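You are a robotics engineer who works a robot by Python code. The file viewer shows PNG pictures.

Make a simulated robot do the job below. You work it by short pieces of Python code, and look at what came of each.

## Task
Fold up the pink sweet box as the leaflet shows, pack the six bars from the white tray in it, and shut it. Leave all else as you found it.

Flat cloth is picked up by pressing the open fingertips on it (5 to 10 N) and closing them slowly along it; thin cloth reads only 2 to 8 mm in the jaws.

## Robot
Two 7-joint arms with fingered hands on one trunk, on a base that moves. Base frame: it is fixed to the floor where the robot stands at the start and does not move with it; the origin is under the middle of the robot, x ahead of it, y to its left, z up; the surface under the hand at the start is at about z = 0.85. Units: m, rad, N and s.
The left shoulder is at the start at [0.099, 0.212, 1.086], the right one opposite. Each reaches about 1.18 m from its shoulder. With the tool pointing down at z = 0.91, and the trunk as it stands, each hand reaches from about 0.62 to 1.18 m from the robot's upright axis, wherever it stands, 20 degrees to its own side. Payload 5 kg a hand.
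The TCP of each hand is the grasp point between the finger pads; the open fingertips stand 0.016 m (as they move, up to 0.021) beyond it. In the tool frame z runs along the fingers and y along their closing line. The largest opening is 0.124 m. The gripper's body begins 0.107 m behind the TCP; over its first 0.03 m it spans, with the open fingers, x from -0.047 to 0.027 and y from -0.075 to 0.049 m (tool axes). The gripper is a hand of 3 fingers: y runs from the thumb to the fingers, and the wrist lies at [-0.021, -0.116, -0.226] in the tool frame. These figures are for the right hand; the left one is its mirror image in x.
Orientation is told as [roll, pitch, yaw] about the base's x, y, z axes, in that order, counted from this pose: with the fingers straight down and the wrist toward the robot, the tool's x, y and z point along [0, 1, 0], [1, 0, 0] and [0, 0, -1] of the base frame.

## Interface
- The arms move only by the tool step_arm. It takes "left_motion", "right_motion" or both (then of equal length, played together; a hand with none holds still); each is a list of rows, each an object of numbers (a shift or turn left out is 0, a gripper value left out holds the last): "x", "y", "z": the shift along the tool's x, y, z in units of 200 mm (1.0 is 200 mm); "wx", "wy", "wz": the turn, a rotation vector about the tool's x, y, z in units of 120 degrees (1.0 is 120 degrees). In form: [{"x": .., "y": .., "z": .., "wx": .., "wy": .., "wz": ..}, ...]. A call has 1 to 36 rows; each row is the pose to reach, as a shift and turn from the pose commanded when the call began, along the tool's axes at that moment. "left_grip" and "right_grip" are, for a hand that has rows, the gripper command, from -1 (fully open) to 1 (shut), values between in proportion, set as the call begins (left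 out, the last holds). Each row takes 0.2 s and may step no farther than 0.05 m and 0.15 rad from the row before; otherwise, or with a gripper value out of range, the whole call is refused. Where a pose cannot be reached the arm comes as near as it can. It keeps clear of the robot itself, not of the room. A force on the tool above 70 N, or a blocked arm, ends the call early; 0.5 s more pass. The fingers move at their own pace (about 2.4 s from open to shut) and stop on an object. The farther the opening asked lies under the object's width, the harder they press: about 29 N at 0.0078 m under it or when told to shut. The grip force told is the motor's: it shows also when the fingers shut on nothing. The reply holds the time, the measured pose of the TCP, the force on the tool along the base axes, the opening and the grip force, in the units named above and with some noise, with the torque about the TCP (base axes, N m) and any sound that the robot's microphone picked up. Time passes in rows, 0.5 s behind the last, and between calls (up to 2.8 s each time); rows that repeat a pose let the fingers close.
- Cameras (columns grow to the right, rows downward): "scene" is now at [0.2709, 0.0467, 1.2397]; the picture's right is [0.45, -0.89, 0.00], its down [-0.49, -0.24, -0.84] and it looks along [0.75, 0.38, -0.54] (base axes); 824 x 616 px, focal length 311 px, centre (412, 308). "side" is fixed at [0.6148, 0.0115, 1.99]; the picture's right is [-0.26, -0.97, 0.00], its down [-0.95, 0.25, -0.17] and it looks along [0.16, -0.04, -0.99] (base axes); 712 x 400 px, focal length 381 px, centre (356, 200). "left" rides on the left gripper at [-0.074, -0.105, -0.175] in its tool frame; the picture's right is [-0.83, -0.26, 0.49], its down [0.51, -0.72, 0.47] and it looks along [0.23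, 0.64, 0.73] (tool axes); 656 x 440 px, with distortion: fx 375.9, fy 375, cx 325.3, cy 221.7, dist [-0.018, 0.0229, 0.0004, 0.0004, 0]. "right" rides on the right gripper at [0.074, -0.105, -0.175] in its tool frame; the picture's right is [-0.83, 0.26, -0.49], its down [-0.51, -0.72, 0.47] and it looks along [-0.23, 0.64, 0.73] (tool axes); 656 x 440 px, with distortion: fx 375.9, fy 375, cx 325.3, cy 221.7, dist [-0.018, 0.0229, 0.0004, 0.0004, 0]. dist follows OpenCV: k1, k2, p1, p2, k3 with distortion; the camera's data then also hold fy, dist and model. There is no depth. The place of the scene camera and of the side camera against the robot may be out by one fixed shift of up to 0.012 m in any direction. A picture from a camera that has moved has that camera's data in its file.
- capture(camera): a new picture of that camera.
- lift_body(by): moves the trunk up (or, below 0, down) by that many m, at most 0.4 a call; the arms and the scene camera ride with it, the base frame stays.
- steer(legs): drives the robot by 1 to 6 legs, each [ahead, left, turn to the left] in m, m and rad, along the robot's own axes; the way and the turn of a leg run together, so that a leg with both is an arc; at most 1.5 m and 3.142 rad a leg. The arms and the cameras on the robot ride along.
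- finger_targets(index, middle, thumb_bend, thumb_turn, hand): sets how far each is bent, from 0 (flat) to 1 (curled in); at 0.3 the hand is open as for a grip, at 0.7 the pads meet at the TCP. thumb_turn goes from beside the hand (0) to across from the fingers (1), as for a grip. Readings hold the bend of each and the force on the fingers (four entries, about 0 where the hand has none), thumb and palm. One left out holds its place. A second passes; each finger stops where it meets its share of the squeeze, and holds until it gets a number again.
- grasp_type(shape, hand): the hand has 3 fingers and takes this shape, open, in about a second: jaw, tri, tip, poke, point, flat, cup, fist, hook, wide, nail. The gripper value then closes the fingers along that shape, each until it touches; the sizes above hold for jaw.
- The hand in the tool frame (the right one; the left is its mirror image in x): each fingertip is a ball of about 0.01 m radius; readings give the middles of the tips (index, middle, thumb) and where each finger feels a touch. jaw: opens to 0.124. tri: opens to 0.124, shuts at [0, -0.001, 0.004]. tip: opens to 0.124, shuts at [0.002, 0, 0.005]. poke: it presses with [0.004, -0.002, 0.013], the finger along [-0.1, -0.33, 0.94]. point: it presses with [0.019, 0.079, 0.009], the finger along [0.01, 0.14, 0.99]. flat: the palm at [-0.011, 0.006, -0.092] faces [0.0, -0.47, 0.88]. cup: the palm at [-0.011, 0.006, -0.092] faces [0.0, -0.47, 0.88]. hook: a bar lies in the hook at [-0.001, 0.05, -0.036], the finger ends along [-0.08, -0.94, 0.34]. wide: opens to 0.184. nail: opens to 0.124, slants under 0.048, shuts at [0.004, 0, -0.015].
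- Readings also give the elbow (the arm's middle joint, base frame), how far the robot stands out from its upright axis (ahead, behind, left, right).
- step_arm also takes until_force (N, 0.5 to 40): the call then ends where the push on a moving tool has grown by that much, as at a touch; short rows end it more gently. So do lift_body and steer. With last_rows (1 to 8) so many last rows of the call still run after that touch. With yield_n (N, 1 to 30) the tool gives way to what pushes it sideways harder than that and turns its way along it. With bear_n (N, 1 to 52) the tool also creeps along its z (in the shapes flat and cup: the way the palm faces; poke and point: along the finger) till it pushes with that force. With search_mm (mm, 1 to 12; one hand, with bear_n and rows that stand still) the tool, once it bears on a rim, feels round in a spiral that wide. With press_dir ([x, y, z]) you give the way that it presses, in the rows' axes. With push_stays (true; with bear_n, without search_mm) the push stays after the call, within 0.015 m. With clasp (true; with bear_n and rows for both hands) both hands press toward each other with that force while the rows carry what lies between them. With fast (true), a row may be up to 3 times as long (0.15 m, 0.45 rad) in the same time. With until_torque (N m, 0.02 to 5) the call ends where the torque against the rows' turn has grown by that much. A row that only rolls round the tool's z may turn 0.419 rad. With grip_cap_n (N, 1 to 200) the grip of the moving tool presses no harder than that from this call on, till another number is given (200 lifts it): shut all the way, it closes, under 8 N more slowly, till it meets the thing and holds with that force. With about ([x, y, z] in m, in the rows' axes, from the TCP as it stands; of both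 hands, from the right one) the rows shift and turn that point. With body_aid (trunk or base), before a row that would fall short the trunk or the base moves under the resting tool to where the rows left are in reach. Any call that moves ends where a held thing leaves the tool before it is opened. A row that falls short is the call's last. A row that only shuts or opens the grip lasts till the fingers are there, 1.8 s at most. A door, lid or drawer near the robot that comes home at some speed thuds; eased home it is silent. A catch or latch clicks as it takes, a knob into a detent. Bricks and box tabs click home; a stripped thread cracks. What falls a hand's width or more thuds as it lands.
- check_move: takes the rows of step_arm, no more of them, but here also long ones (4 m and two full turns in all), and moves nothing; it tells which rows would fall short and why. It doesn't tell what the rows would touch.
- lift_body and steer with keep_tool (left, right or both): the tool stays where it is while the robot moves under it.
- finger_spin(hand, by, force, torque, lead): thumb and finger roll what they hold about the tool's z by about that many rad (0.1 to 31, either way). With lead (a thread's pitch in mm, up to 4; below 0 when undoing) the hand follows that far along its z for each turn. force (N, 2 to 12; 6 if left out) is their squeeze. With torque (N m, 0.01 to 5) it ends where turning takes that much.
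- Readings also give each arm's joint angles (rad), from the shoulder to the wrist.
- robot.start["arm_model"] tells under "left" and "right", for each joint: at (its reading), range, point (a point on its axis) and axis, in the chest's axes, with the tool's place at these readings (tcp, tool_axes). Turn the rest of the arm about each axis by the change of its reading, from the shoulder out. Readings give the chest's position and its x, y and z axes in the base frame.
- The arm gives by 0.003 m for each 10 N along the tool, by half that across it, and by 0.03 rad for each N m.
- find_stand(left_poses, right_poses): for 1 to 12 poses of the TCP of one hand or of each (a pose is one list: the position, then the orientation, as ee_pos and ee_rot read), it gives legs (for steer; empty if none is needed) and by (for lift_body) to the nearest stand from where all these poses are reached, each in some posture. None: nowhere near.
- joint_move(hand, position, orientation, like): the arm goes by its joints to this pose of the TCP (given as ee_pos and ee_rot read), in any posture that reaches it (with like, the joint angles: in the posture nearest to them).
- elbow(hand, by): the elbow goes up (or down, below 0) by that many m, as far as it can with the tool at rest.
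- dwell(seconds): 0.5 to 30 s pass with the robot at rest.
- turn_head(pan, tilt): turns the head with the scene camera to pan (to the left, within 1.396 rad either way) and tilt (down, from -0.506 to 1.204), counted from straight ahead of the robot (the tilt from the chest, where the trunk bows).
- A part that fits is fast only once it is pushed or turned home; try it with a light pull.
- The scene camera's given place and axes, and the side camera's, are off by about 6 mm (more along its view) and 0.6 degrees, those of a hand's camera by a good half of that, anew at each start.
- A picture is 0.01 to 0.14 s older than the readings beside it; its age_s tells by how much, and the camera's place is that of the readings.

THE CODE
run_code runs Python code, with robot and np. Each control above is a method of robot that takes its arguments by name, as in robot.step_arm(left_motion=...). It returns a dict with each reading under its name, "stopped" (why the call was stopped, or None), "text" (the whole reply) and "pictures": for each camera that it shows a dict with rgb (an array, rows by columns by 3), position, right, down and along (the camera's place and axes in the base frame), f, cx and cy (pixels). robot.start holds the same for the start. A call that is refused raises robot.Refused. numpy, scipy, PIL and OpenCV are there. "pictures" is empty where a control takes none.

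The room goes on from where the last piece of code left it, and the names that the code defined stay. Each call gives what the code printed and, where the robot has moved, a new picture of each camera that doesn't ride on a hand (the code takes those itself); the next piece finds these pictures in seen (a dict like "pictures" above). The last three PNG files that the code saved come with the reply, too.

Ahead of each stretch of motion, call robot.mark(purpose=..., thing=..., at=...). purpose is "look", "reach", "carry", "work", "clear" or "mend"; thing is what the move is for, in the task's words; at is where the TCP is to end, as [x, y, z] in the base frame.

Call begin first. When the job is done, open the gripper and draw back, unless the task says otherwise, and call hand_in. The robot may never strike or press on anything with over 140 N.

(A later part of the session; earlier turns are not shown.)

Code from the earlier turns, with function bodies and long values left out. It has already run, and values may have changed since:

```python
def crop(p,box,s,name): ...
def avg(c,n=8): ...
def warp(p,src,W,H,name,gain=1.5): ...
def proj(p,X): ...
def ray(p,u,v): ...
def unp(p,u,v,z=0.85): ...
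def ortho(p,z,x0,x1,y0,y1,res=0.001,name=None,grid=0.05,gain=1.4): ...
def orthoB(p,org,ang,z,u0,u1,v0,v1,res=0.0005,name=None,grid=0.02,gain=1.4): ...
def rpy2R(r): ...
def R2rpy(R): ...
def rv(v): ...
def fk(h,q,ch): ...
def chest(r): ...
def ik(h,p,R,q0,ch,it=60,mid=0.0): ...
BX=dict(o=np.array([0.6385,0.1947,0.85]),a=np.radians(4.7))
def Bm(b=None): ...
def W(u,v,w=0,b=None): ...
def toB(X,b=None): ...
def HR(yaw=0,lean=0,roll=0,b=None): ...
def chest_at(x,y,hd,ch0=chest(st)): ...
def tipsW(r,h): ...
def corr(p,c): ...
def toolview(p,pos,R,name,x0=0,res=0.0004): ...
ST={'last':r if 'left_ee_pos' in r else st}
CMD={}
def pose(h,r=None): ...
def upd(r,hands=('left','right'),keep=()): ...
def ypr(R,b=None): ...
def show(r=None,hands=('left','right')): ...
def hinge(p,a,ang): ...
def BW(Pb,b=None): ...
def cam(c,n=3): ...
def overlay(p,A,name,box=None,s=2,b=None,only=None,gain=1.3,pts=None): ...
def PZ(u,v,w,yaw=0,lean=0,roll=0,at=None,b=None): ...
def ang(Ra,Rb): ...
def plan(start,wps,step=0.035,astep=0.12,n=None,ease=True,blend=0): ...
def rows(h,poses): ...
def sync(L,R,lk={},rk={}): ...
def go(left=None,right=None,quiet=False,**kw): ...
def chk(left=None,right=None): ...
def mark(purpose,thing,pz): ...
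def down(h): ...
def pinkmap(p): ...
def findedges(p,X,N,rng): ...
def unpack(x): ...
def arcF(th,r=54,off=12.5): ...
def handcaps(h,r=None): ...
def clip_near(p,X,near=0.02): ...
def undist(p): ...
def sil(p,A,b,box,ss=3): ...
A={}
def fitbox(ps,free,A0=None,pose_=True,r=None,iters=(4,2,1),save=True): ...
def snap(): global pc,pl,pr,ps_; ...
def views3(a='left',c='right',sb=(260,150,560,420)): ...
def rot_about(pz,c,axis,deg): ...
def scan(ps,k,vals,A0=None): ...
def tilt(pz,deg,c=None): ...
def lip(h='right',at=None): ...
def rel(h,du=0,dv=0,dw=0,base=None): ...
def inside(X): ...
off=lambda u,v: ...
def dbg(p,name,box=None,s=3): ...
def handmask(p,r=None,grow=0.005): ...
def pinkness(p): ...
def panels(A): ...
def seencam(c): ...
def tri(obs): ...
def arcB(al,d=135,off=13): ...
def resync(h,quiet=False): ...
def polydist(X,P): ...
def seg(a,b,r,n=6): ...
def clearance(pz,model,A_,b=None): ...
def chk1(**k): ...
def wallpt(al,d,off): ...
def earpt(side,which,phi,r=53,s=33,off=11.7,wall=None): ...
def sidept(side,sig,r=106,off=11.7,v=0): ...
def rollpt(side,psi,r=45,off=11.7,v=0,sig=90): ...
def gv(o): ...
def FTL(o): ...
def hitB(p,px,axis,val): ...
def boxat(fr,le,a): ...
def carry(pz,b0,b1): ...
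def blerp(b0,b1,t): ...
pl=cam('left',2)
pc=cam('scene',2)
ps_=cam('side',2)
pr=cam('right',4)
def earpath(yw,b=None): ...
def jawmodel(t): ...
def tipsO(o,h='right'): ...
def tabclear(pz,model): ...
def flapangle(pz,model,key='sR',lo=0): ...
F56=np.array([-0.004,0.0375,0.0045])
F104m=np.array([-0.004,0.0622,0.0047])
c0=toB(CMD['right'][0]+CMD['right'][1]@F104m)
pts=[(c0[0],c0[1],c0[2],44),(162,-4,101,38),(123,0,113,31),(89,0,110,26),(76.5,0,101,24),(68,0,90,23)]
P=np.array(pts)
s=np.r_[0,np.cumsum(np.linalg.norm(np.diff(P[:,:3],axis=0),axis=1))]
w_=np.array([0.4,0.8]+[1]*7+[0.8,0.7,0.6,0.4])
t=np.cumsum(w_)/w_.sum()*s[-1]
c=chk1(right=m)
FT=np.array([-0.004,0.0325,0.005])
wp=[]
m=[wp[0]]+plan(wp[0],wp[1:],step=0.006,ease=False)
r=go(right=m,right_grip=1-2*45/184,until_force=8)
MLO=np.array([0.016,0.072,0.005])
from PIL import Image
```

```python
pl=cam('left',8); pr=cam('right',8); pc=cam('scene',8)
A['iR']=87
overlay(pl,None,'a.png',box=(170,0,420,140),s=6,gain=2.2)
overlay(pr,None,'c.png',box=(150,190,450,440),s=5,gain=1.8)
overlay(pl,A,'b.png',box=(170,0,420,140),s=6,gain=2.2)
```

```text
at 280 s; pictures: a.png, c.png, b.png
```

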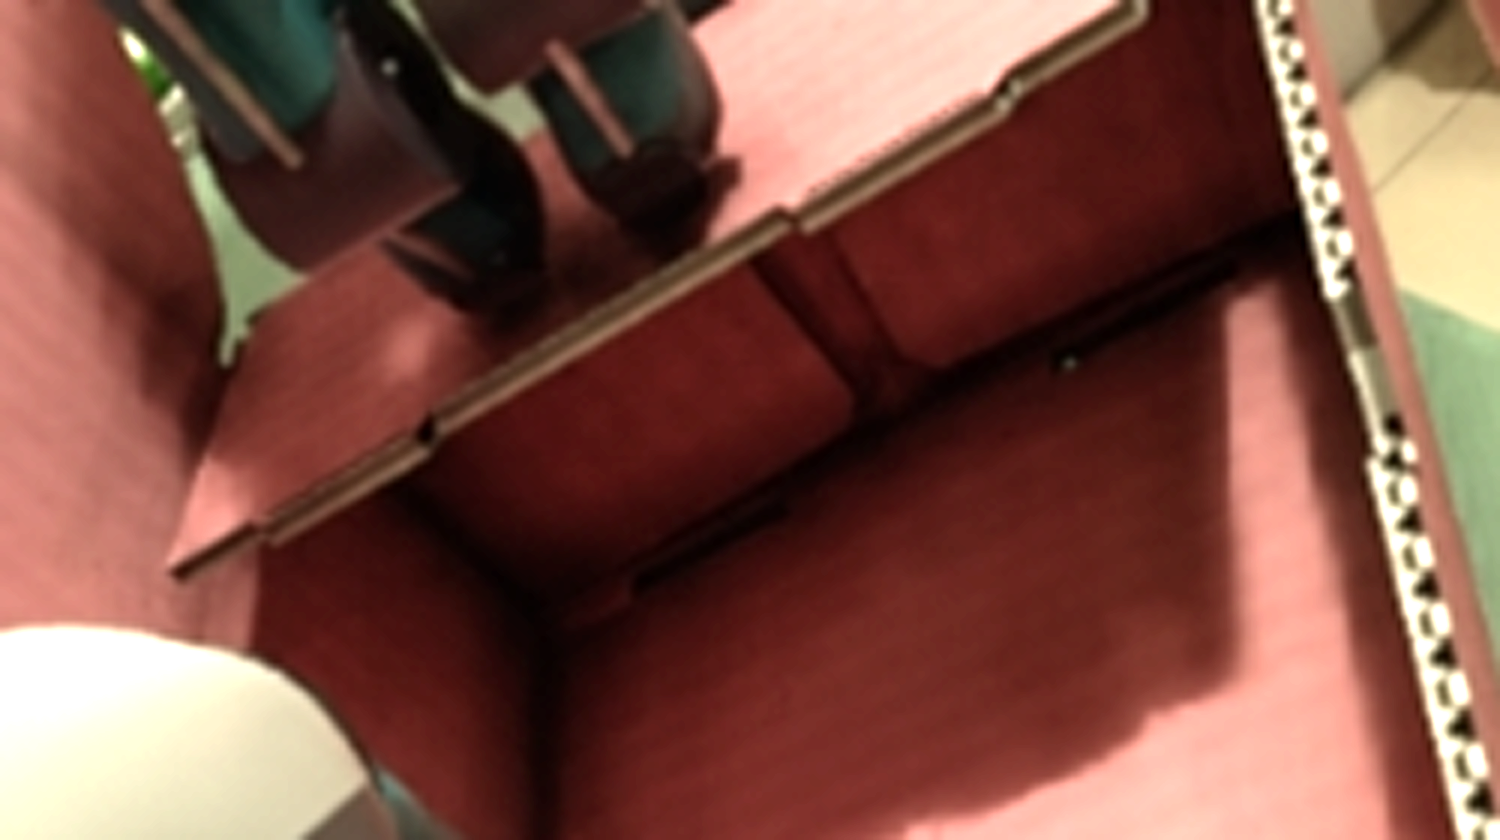

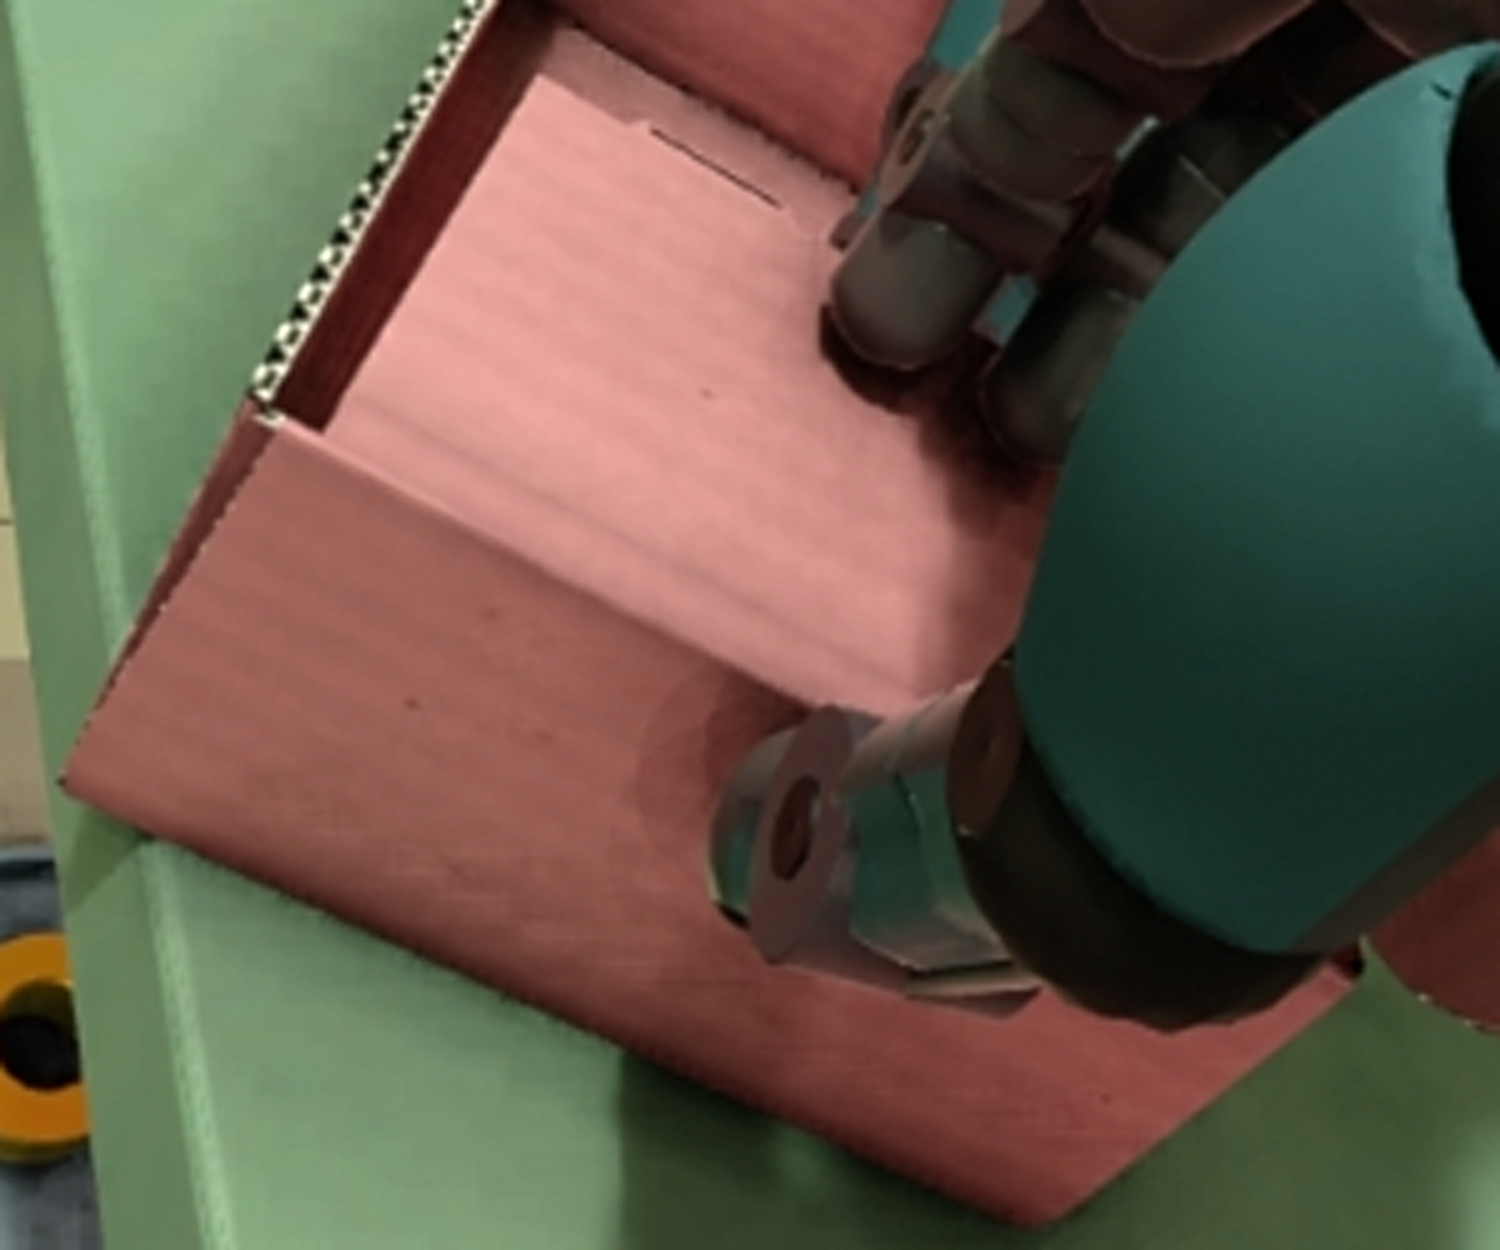

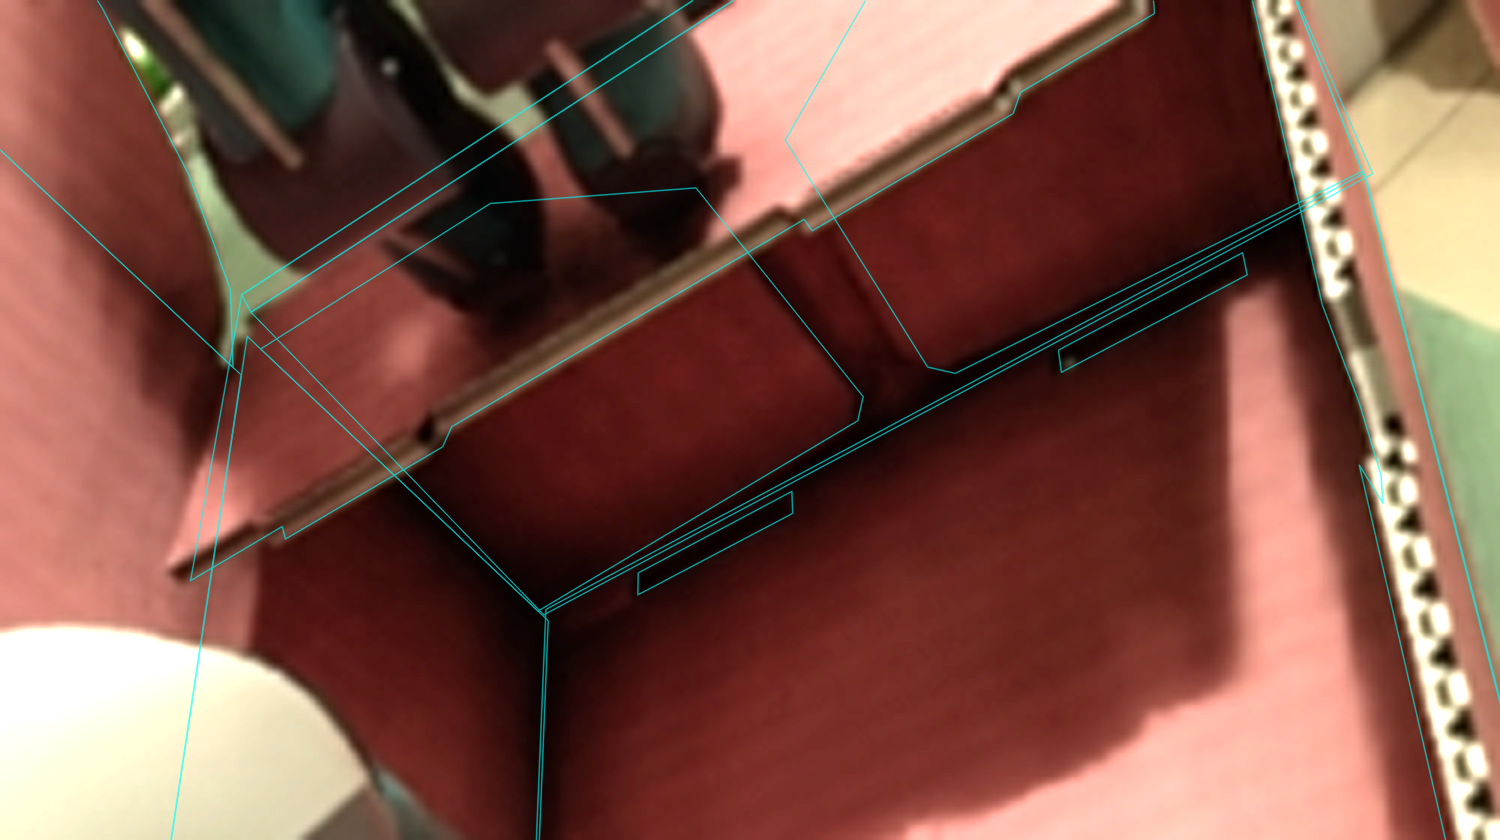

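```python
resync('right')
T=np.array(ST['last']['right_fingertips']); FT=T[:2].mean(0); print(FT)
wps=[PZ(70.5,5,78,90,21,0,at=FT),PZ(70.5,9,68,90,19,0,at=FT),PZ(72,13,56,90,16,0,at=FT)]
for w_ in wps: print(toB(w_[0]).round(1),[toB(w_[0]+w_[1]@t).round(1) for t in T])
m=plan(CMD['right'],wps,step=0.005)
print(len(m)); t=chk1(right=m); print(t)
if 'every row' in t:
    mark('work','right inner wall of the box',m[-1])
    r=go(right=m,until_force=12)
    snap(); views3(sb=(250,230,600,440))
```

```text
right cmd [99.1 -1.3 74.1] [90.1 21.   0.4] meas [99.1 -0.6 75.1] [89.9 21.8  0.1] res 0.0008
[-0.004  0.032  0.005]
[102.3   1.3  70.7] [array([69.6, -6.6, 78.2]), array([71.4, 16.6, 77.8]), array([134. ,   1.1,  53.8])]
[102.5   5.3  61.8] [array([69.6, -2.6, 68.2]), array([71.4, 20.6, 67.8]), array([134.8,   5.1,  46. ])]
[104.3   9.3  51.5] [array([71.1,  1.4, 56.1]), array([72.9, 24.6, 55.9]), array([137.4,   9.1,  37.4])]
8
every row is in reach
t 282.4 stopped: None
right B [102.3   9.3  51.8] ylr [90.1 16.6 -0.7] F(B) [-0.  -1.5  2.6] open 0.0435 grip 0.1 wide q [ 1.48  0.63 -0.62  1.99  1.46 -1.29 -0.32]
    tipsB [[70.0, 1.3, 56.8], [69.9, 24.6, 55.9], [133.8, 9.2, 39.0]] ff [0.0, 2.7, 0.0, 0.0, 0.1, 0.1]
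  > left_touch: [-, [0.0171, 0.0757, 0.0149], -]
  > right_touch: [-, [-0.0152, 0.0291, 0.016], -]
  > right joints allow a turn about the tool's z of: [2.793, -2.967]
at 282 s; pictures: scene, side, a.png, c.png, b.png
```

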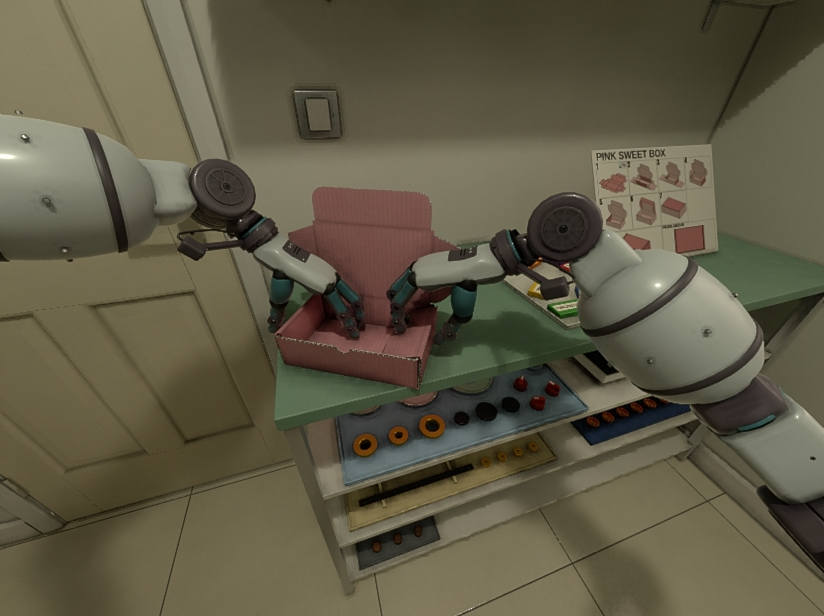

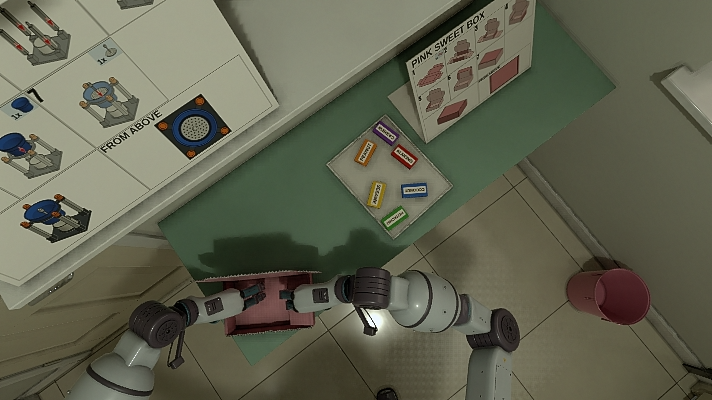

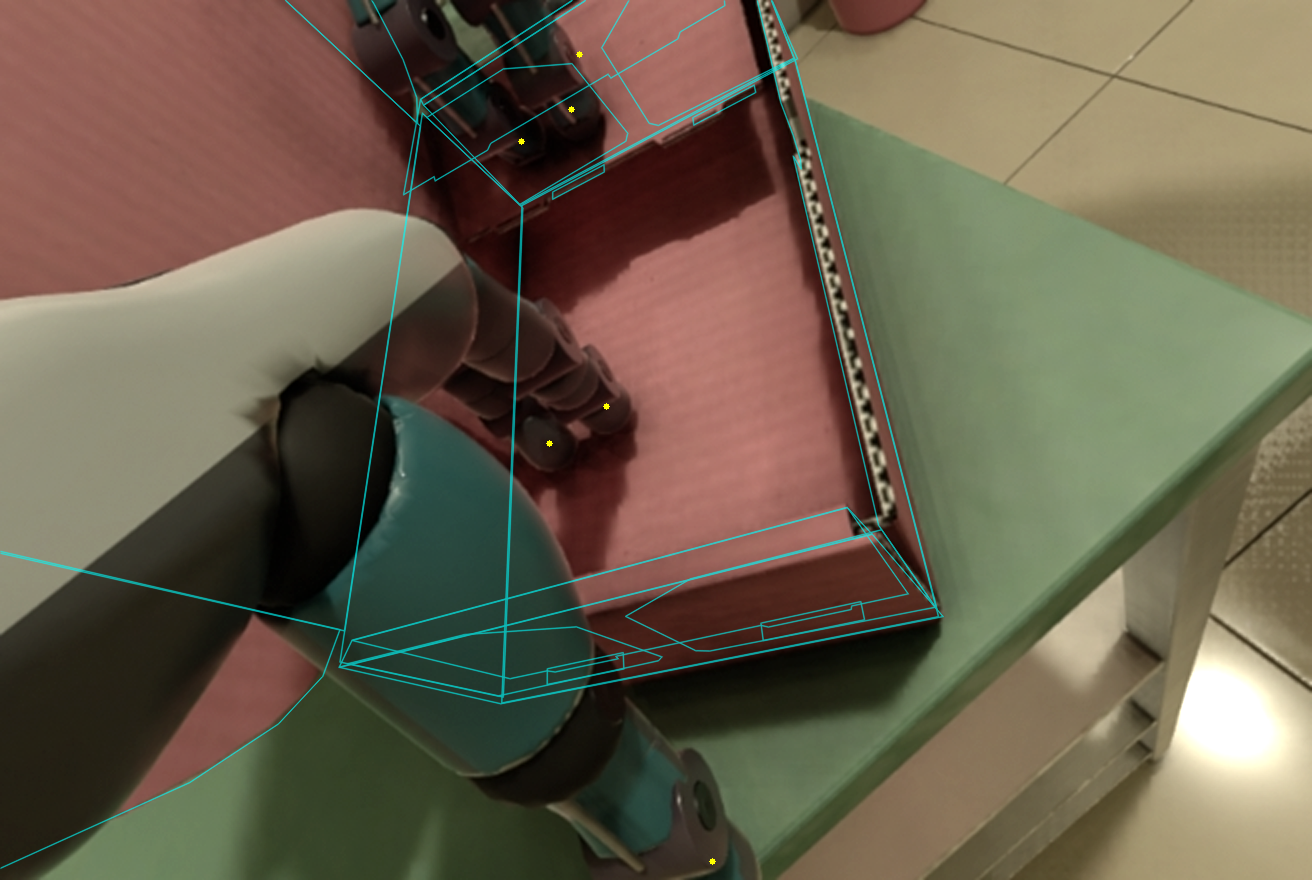

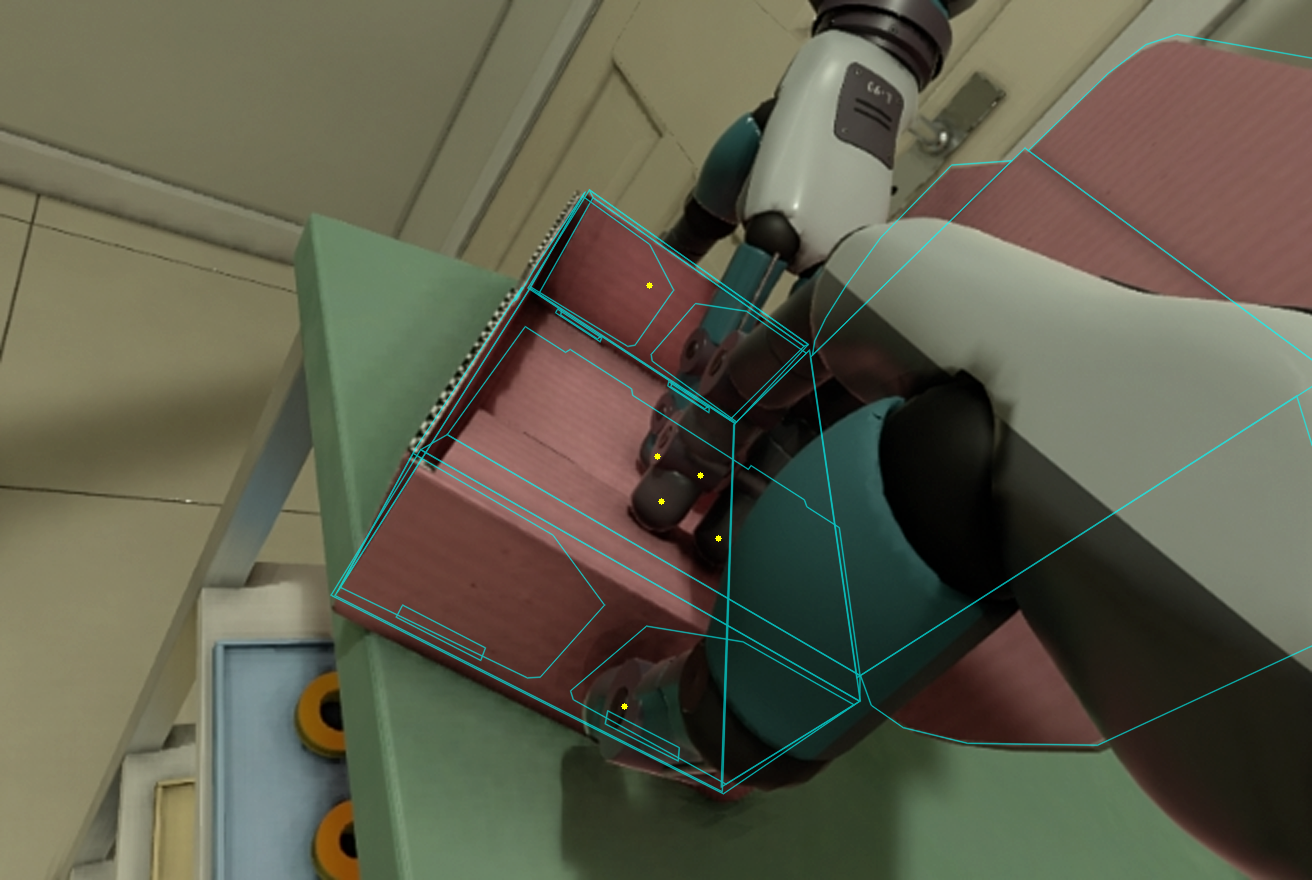

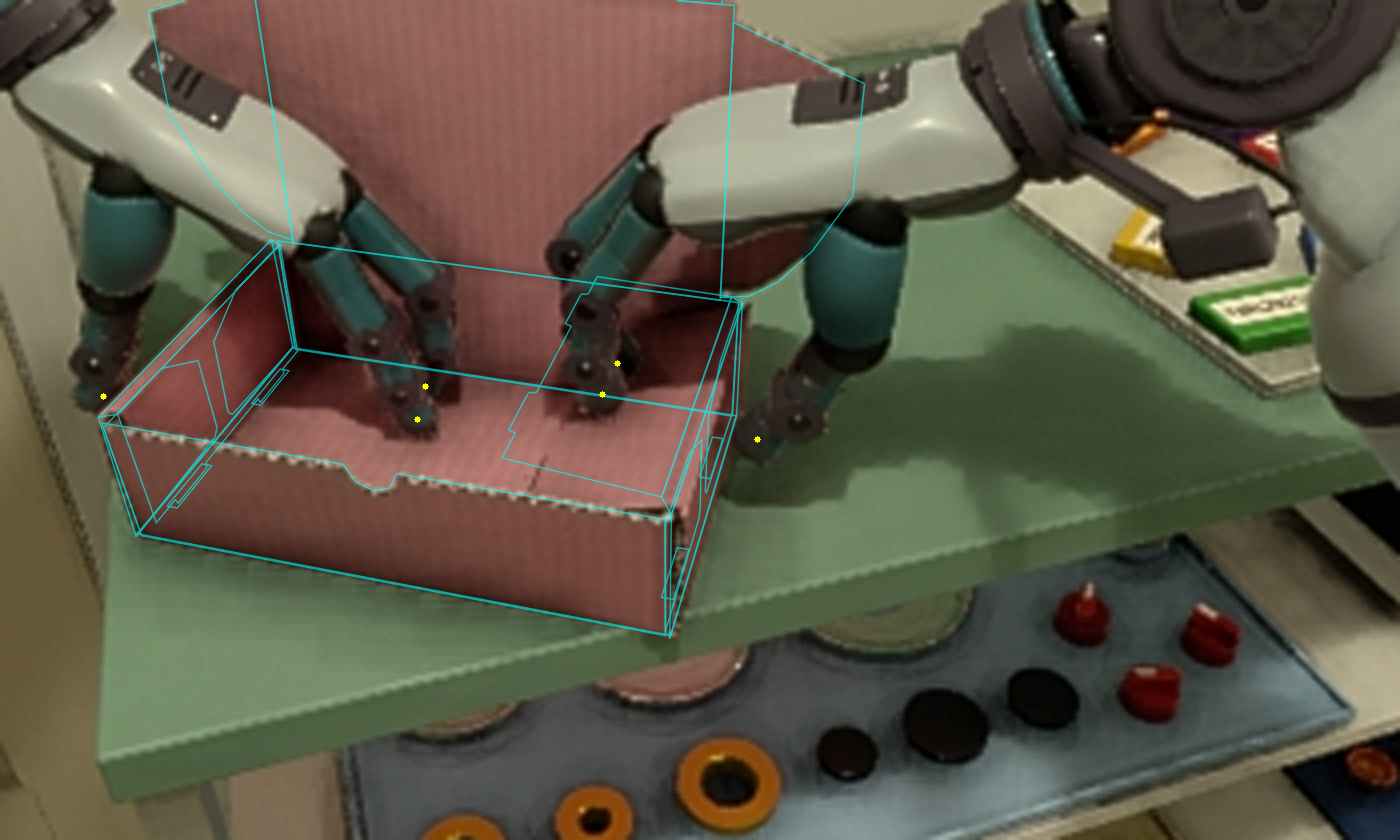

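```python
A['iR']=122
m=plan(CMD['right'],[PZ(107,9.5,40,90,11),PZ(113,10,33,90,5)],n=6)
m=m+[m[-1]]*3
t=chk1(right=m); print(t)
if 'every row' in t:
    mark('work','right inner wall of the box',m[-1])
    r=go(right=m,right_grip=1,grip_cap_n=14)
    A['iR']=175
    snap(); views3(sb=(250,230,600,440))
```

```text
every row is in reach
t 284.9 stopped: None
right B [112.1  11.2  33.1] ylr [90.   5.2 -0.3] F(B) [-0.1 -0.7 -0.9] open 0.032 grip 8.0 wide q [ 1.57  0.61 -0.71  1.96  1.42 -1.43 -0.26]
    tipsB [[79.6, 1.4, 30.6], [79.9, 27.5, 31.6], [128.0, 11.3, 28.9]] ff [2.1, 1.0, 0.1, 0.0, 3.3, 0.0]
  > left_touch: [-, [0.0164, 0.0744, 0.0145], -]
  > right_touch: [[0.009, 0.024, 0.0076], [-0.0154, 0.0241, 0.0076], [0.0006, -0.0066, 0.0038]]
  > right joints allow a turn about the tool's z of: [2.967, -2.967]
at 286 s; pictures: scene, side, a.png, c.png, b.png
```

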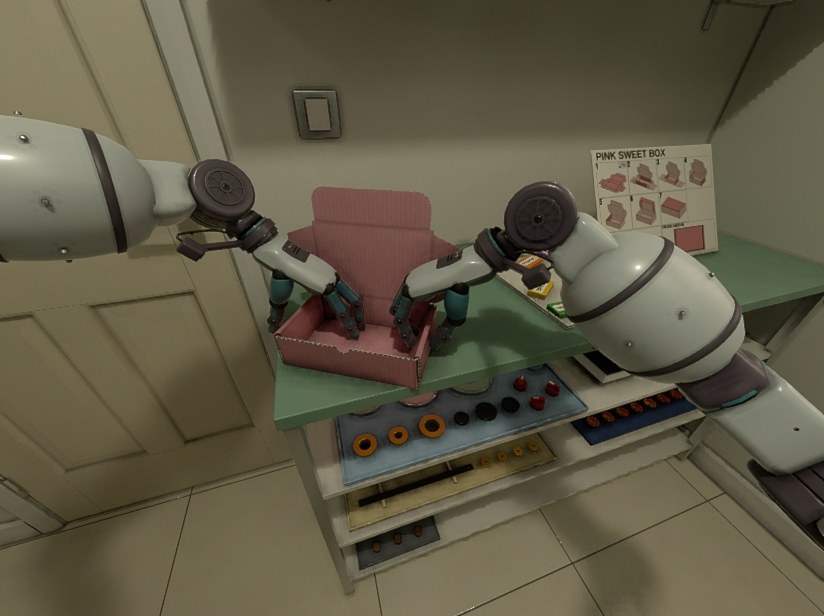

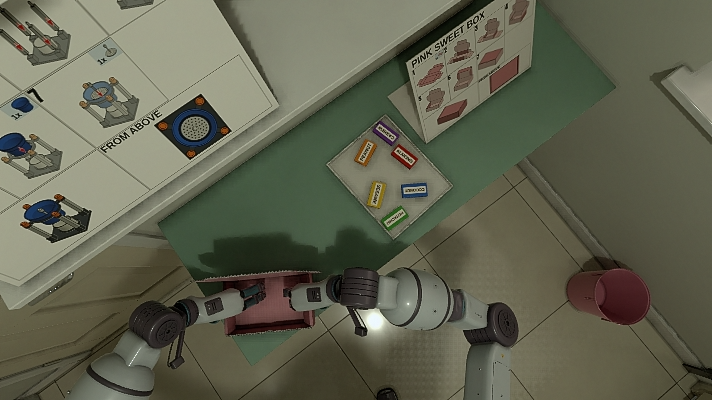

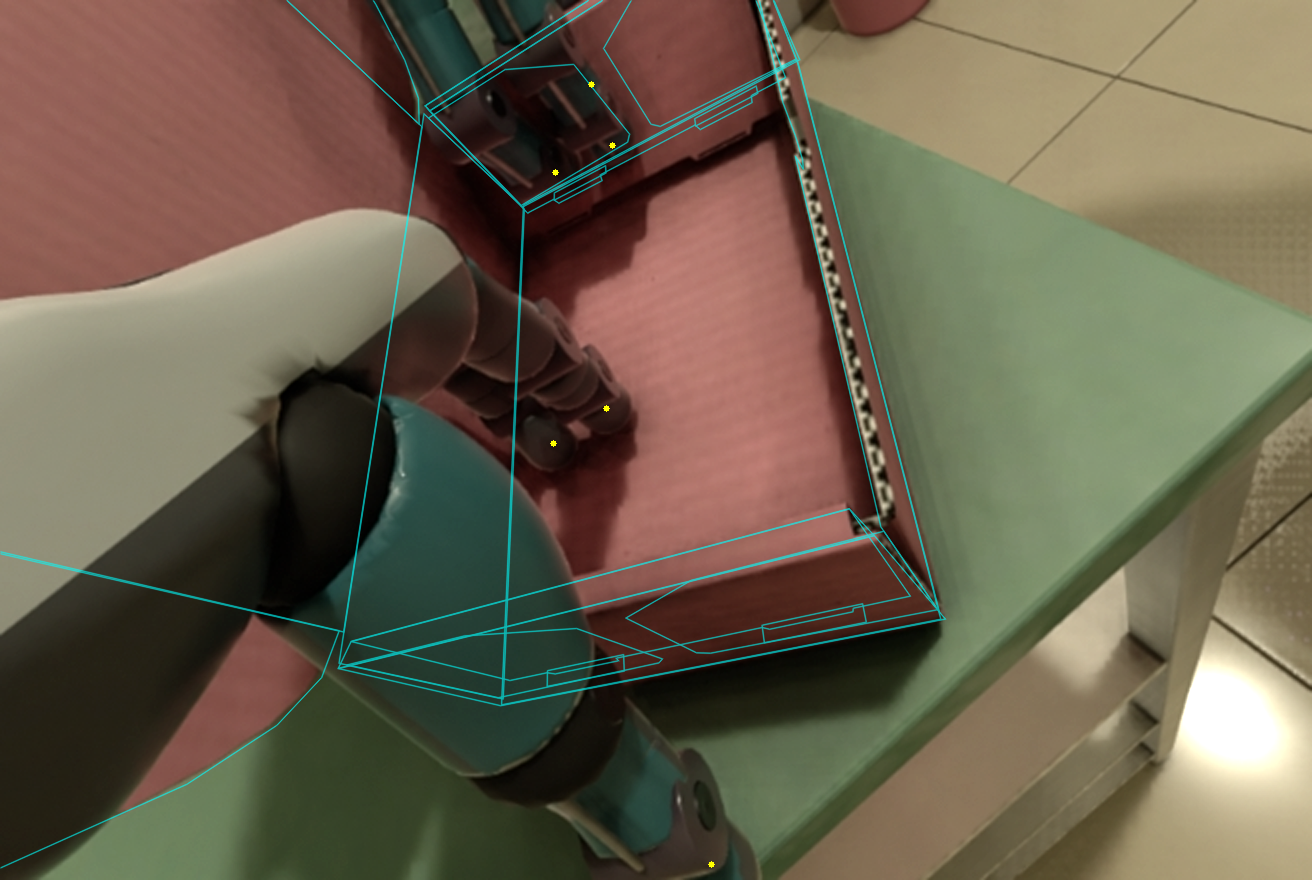

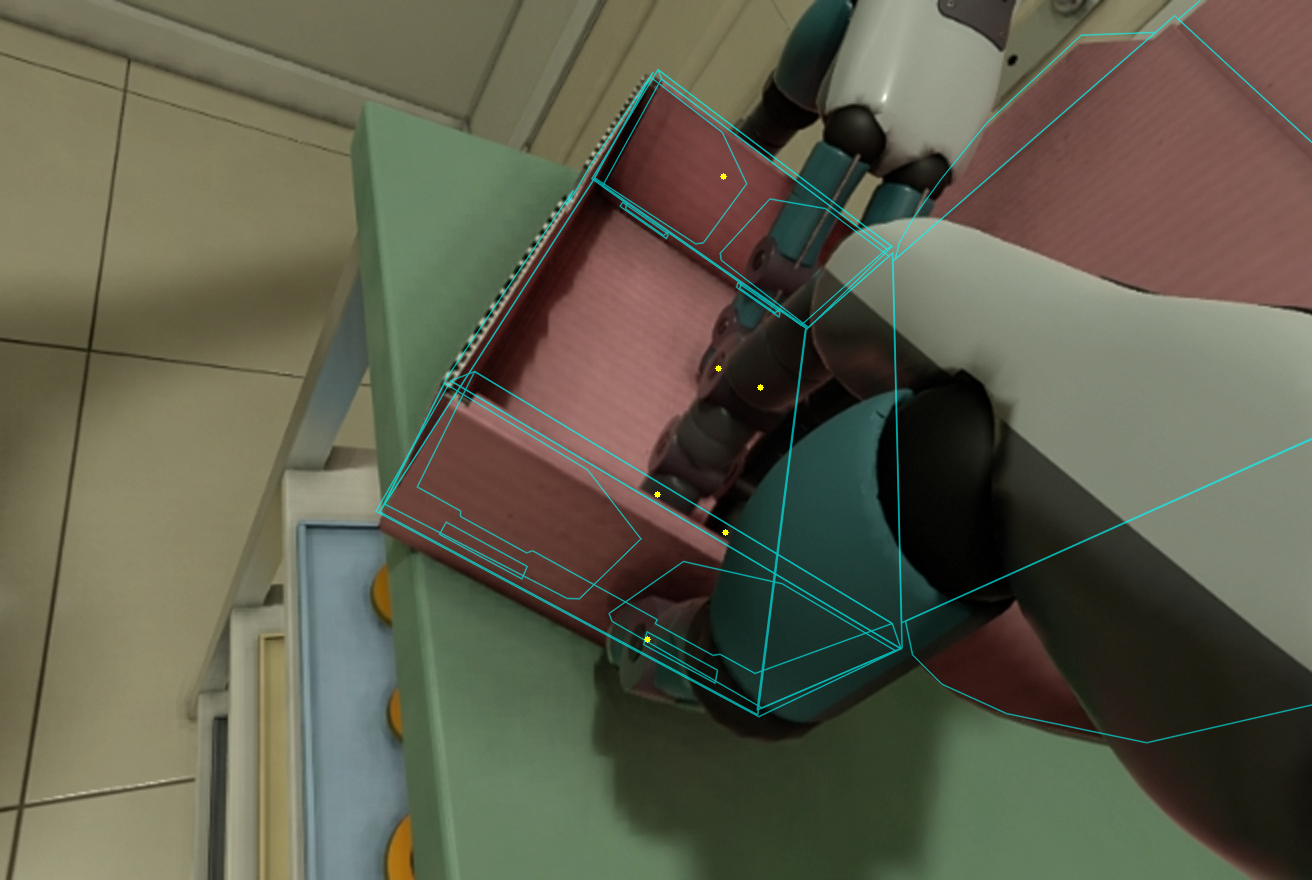

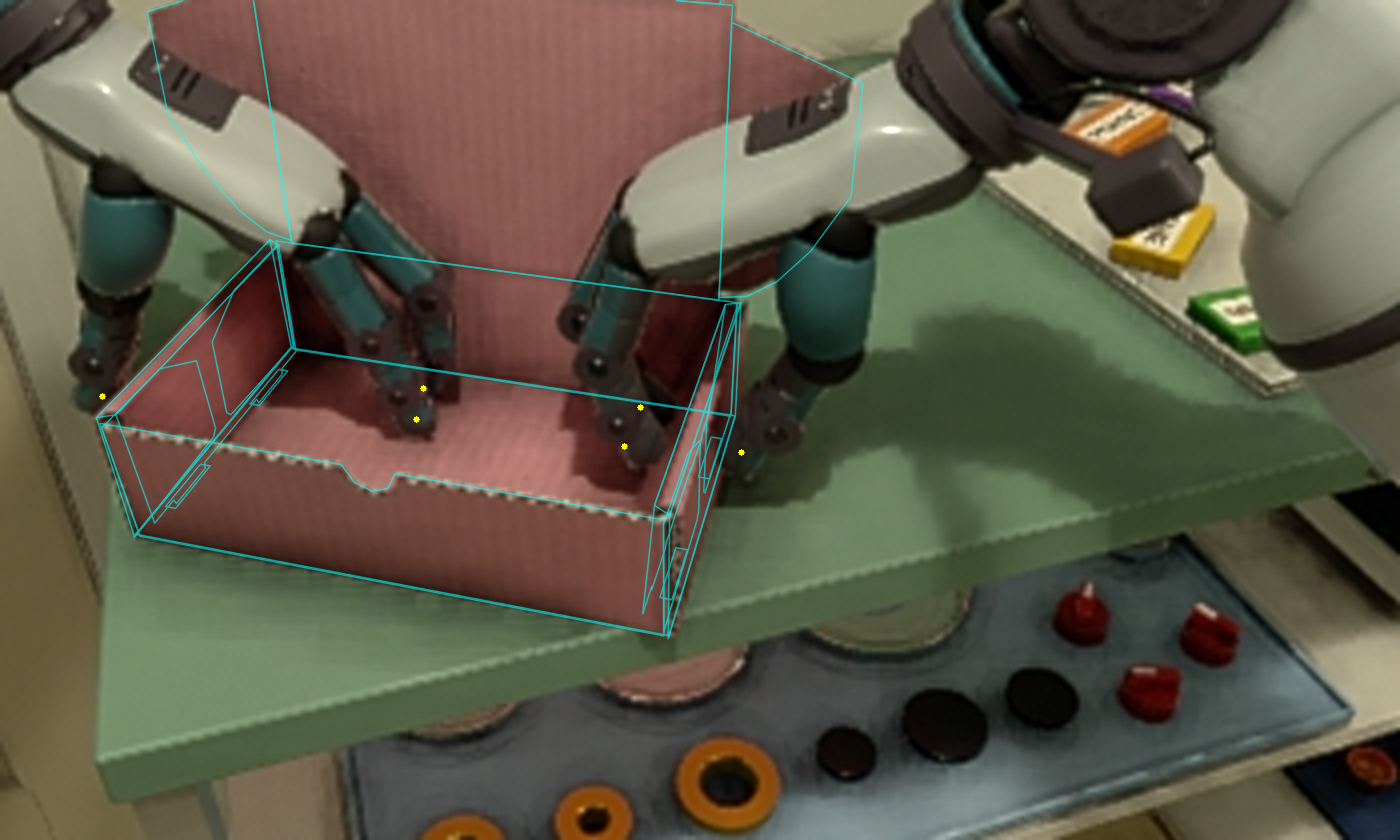

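```python
m=plan(CMD['right'],[PZ(113.5,10,32,90,2)],n=3)
m=m+[m[-1]]*4
t=chk1(right=m); print(t)
if 'every row' in t:
    mark('work','right inner wall of the box',m[-1])
    r=go(right=m,right_grip=1,grip_cap_n=29)
    A['iR']=178
    snap(); views3(sb=(250,230,600,440))
```

```text
every row is in reach
t 287.6 stopped: None
right B [115.3   9.5  31.7] ylr [89.8  2.6 -0.5] F(B) [ 5.  -0.4  0.7] open 0.0219 grip 29.4 wide q [ 1.6   0.61 -0.74  1.96  1.4  -1.47 -0.24]
    tipsB [[91.9, 1.1, 28.9], [91.5, 25.6, 30.2], [126.1, 9.5, 28.1]] ff [13.0, 5.1, 0.1, 0.1, 24.0, 0.0]
  > left_touch: [-, [0.0168, 0.0747, 0.0144], -]
  > right_touch: [[0.0087, 0.017, 0.0059], [-0.0159, 0.0167, 0.005], [0.0002, -0.004, 0.0035]]
  > right joints allow a turn about the tool's z of: [2.967, -2.967]
at 288 s; pictures: scene, side, a.png, c.png, b.png
```

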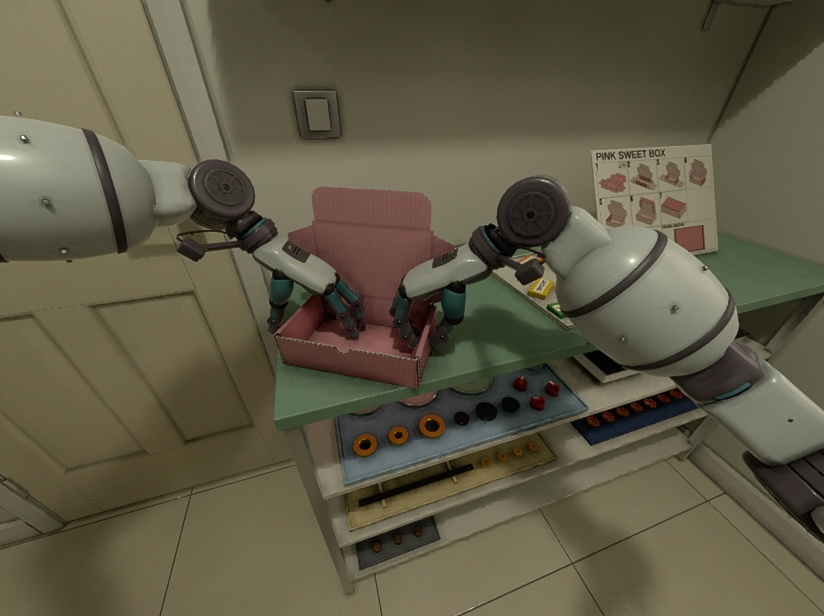

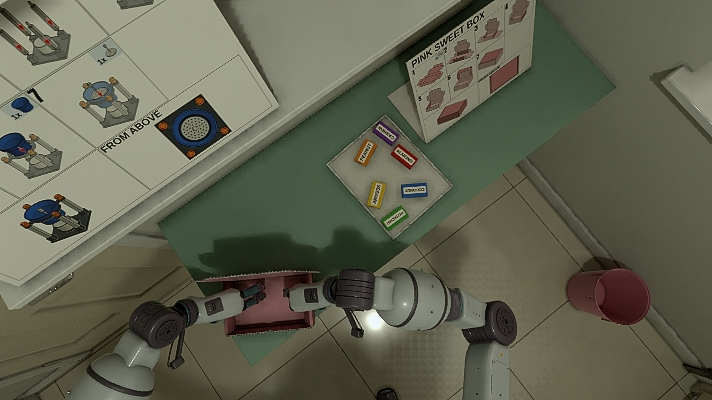

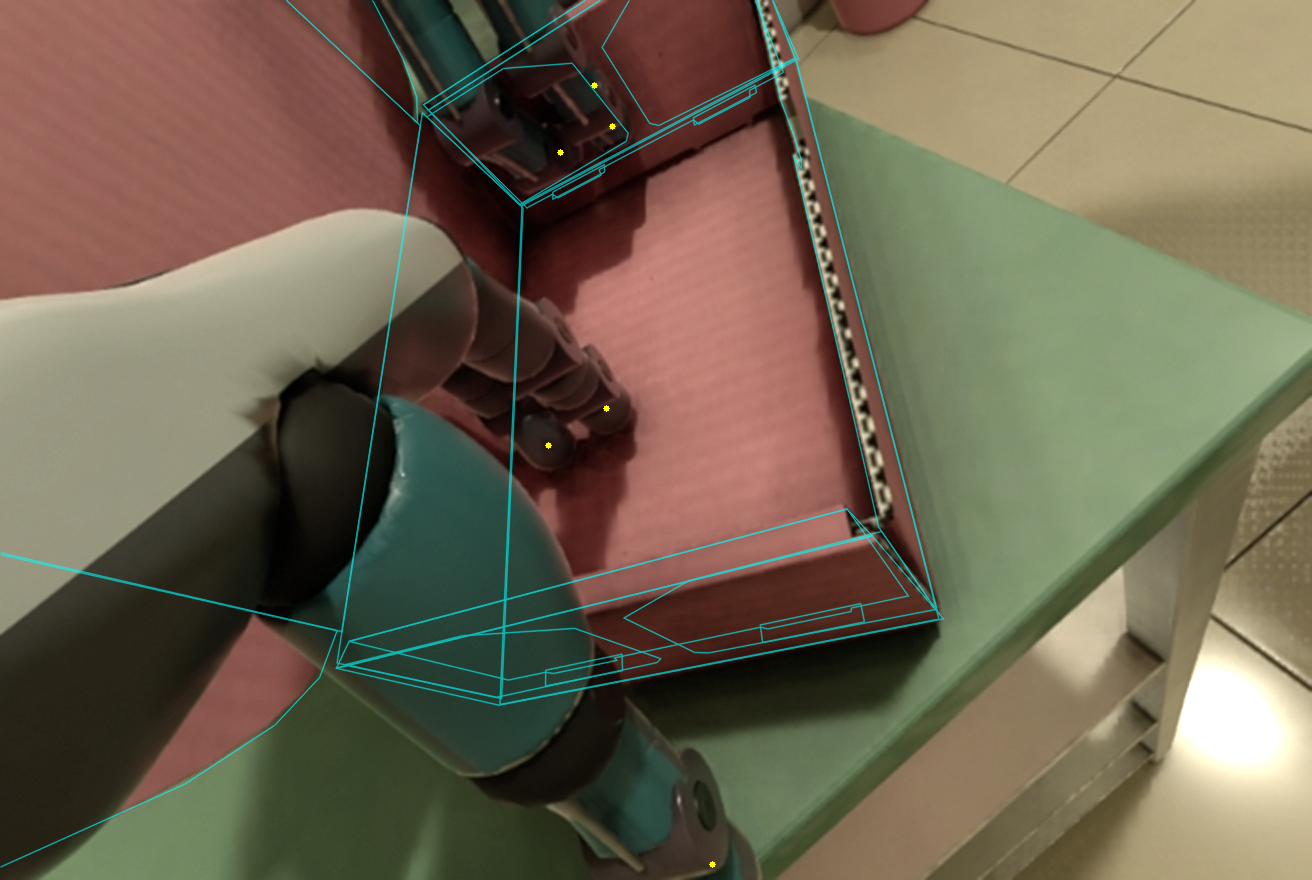

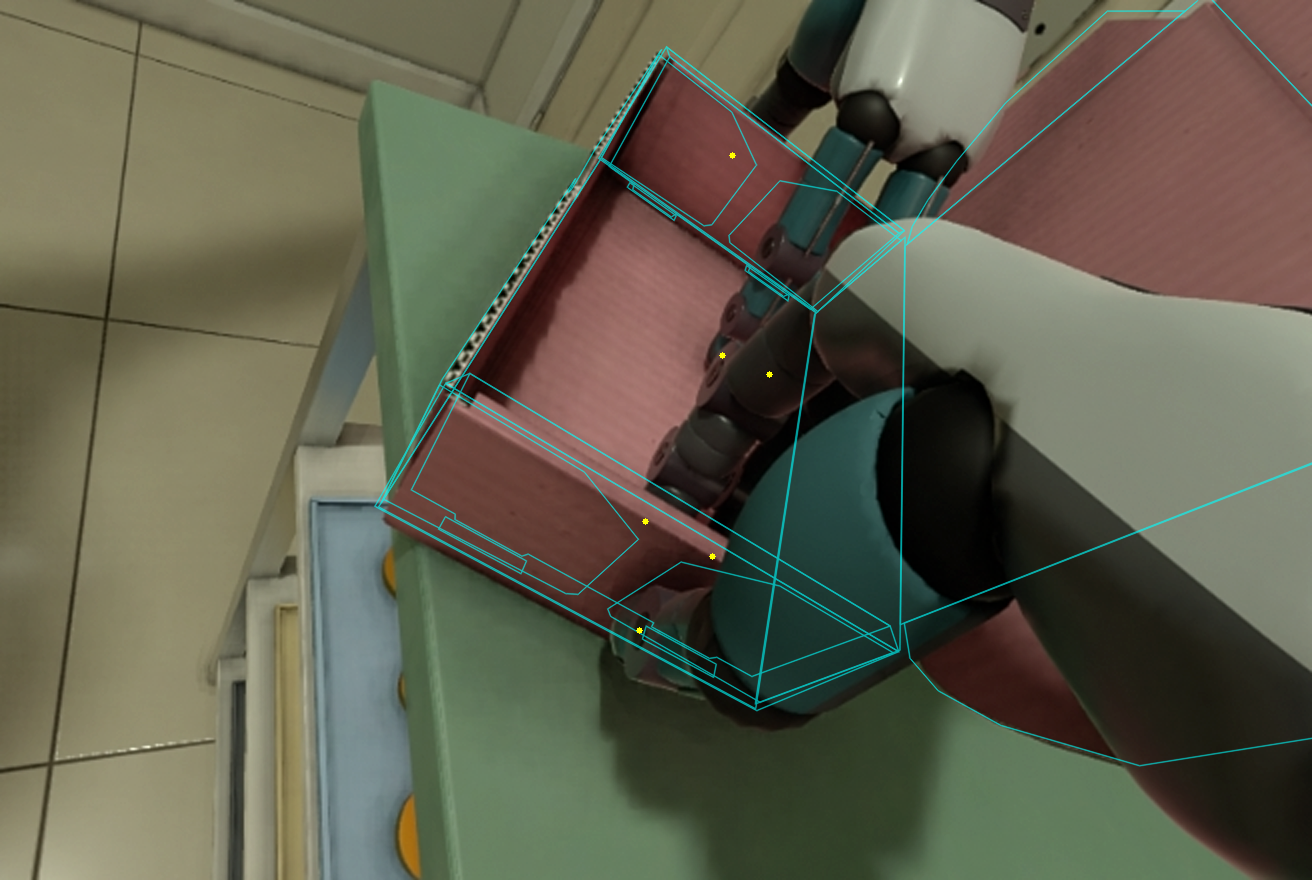

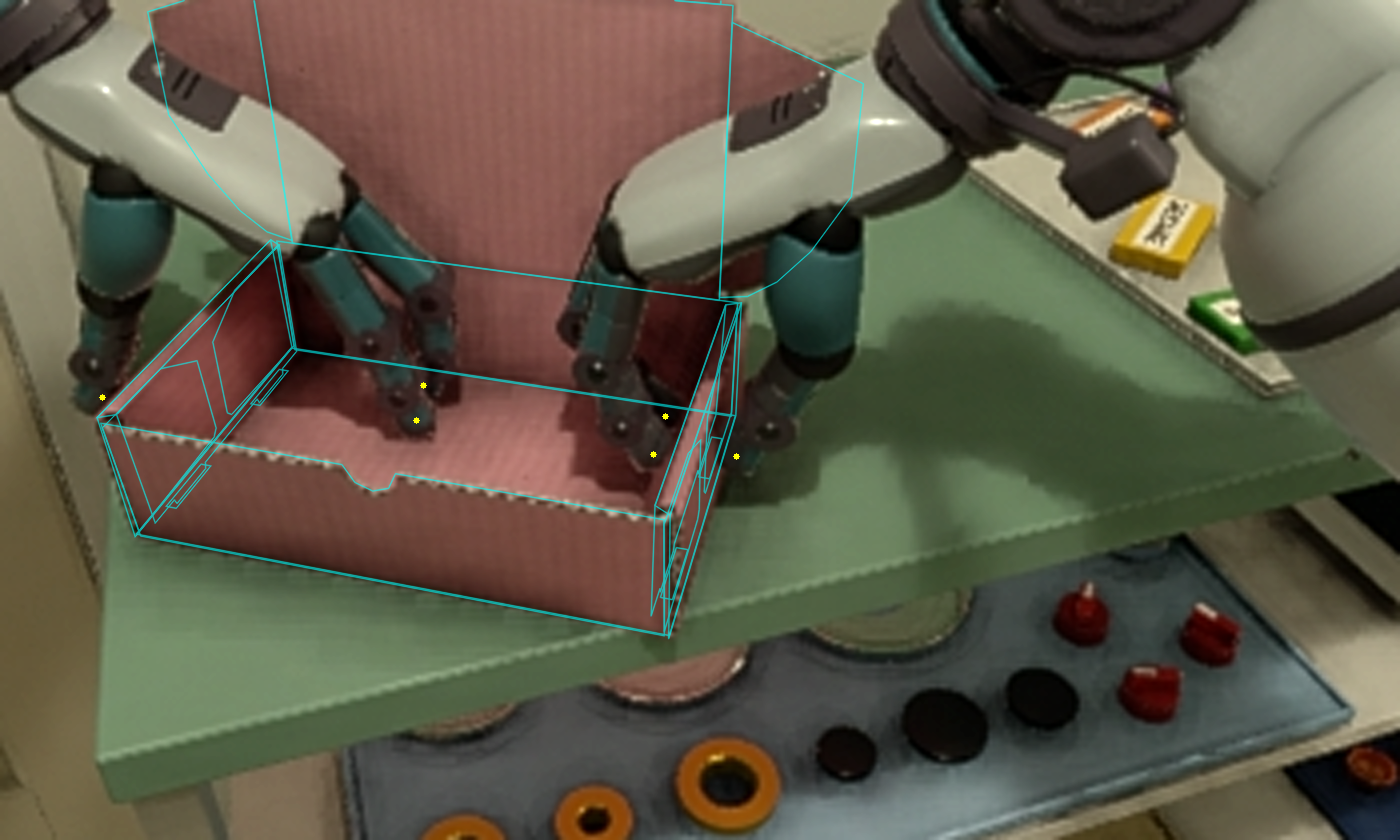

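```python
pl=cam('left',8); pr=cam('right',8)
A['iR']=164
overlay(pl,None,'a.png',box=(200,0,420,140),s=7,gain=2.8)
overlay(pl,A,'b.png',box=(200,0,420,140),s=7,gain=2.8)
overlay(pr,None,'c.png',box=(170,140,420,380),s=5,gain=1.8)
print(panels(A)['iR'].round(1))
r=robot.check_move(right_motion=[{}]); print(r['text'][:600])
```

```text
[[108.9 -66.7  65.9]
 [ 92.1 -63.7   7.5]
 [ 92.1 -49.    7.5]
 [ 91.3 -48.    4.6]
 [ 91.3 -24.5   4.6]
 [ 92.1 -23.5   7.5]
 [ 92.1  23.5   7.5]
 [ 91.3  24.5   4.6]
 [ 91.3  48.    4.6]
 [ 92.1  49.    7.5]
 [ 92.1  63.7   7.5]
 [108.9  66.7  65.9]]
every row is in reach
right fingertips at the last pose, as now bent (base frame): [[0.56, 0.184, 0.882], [0.584, 0.181, 0.883], [0.562, 0.149, 0.882]]
at 288 s; pictures: scene, side, a.png, b.png, c.png
```

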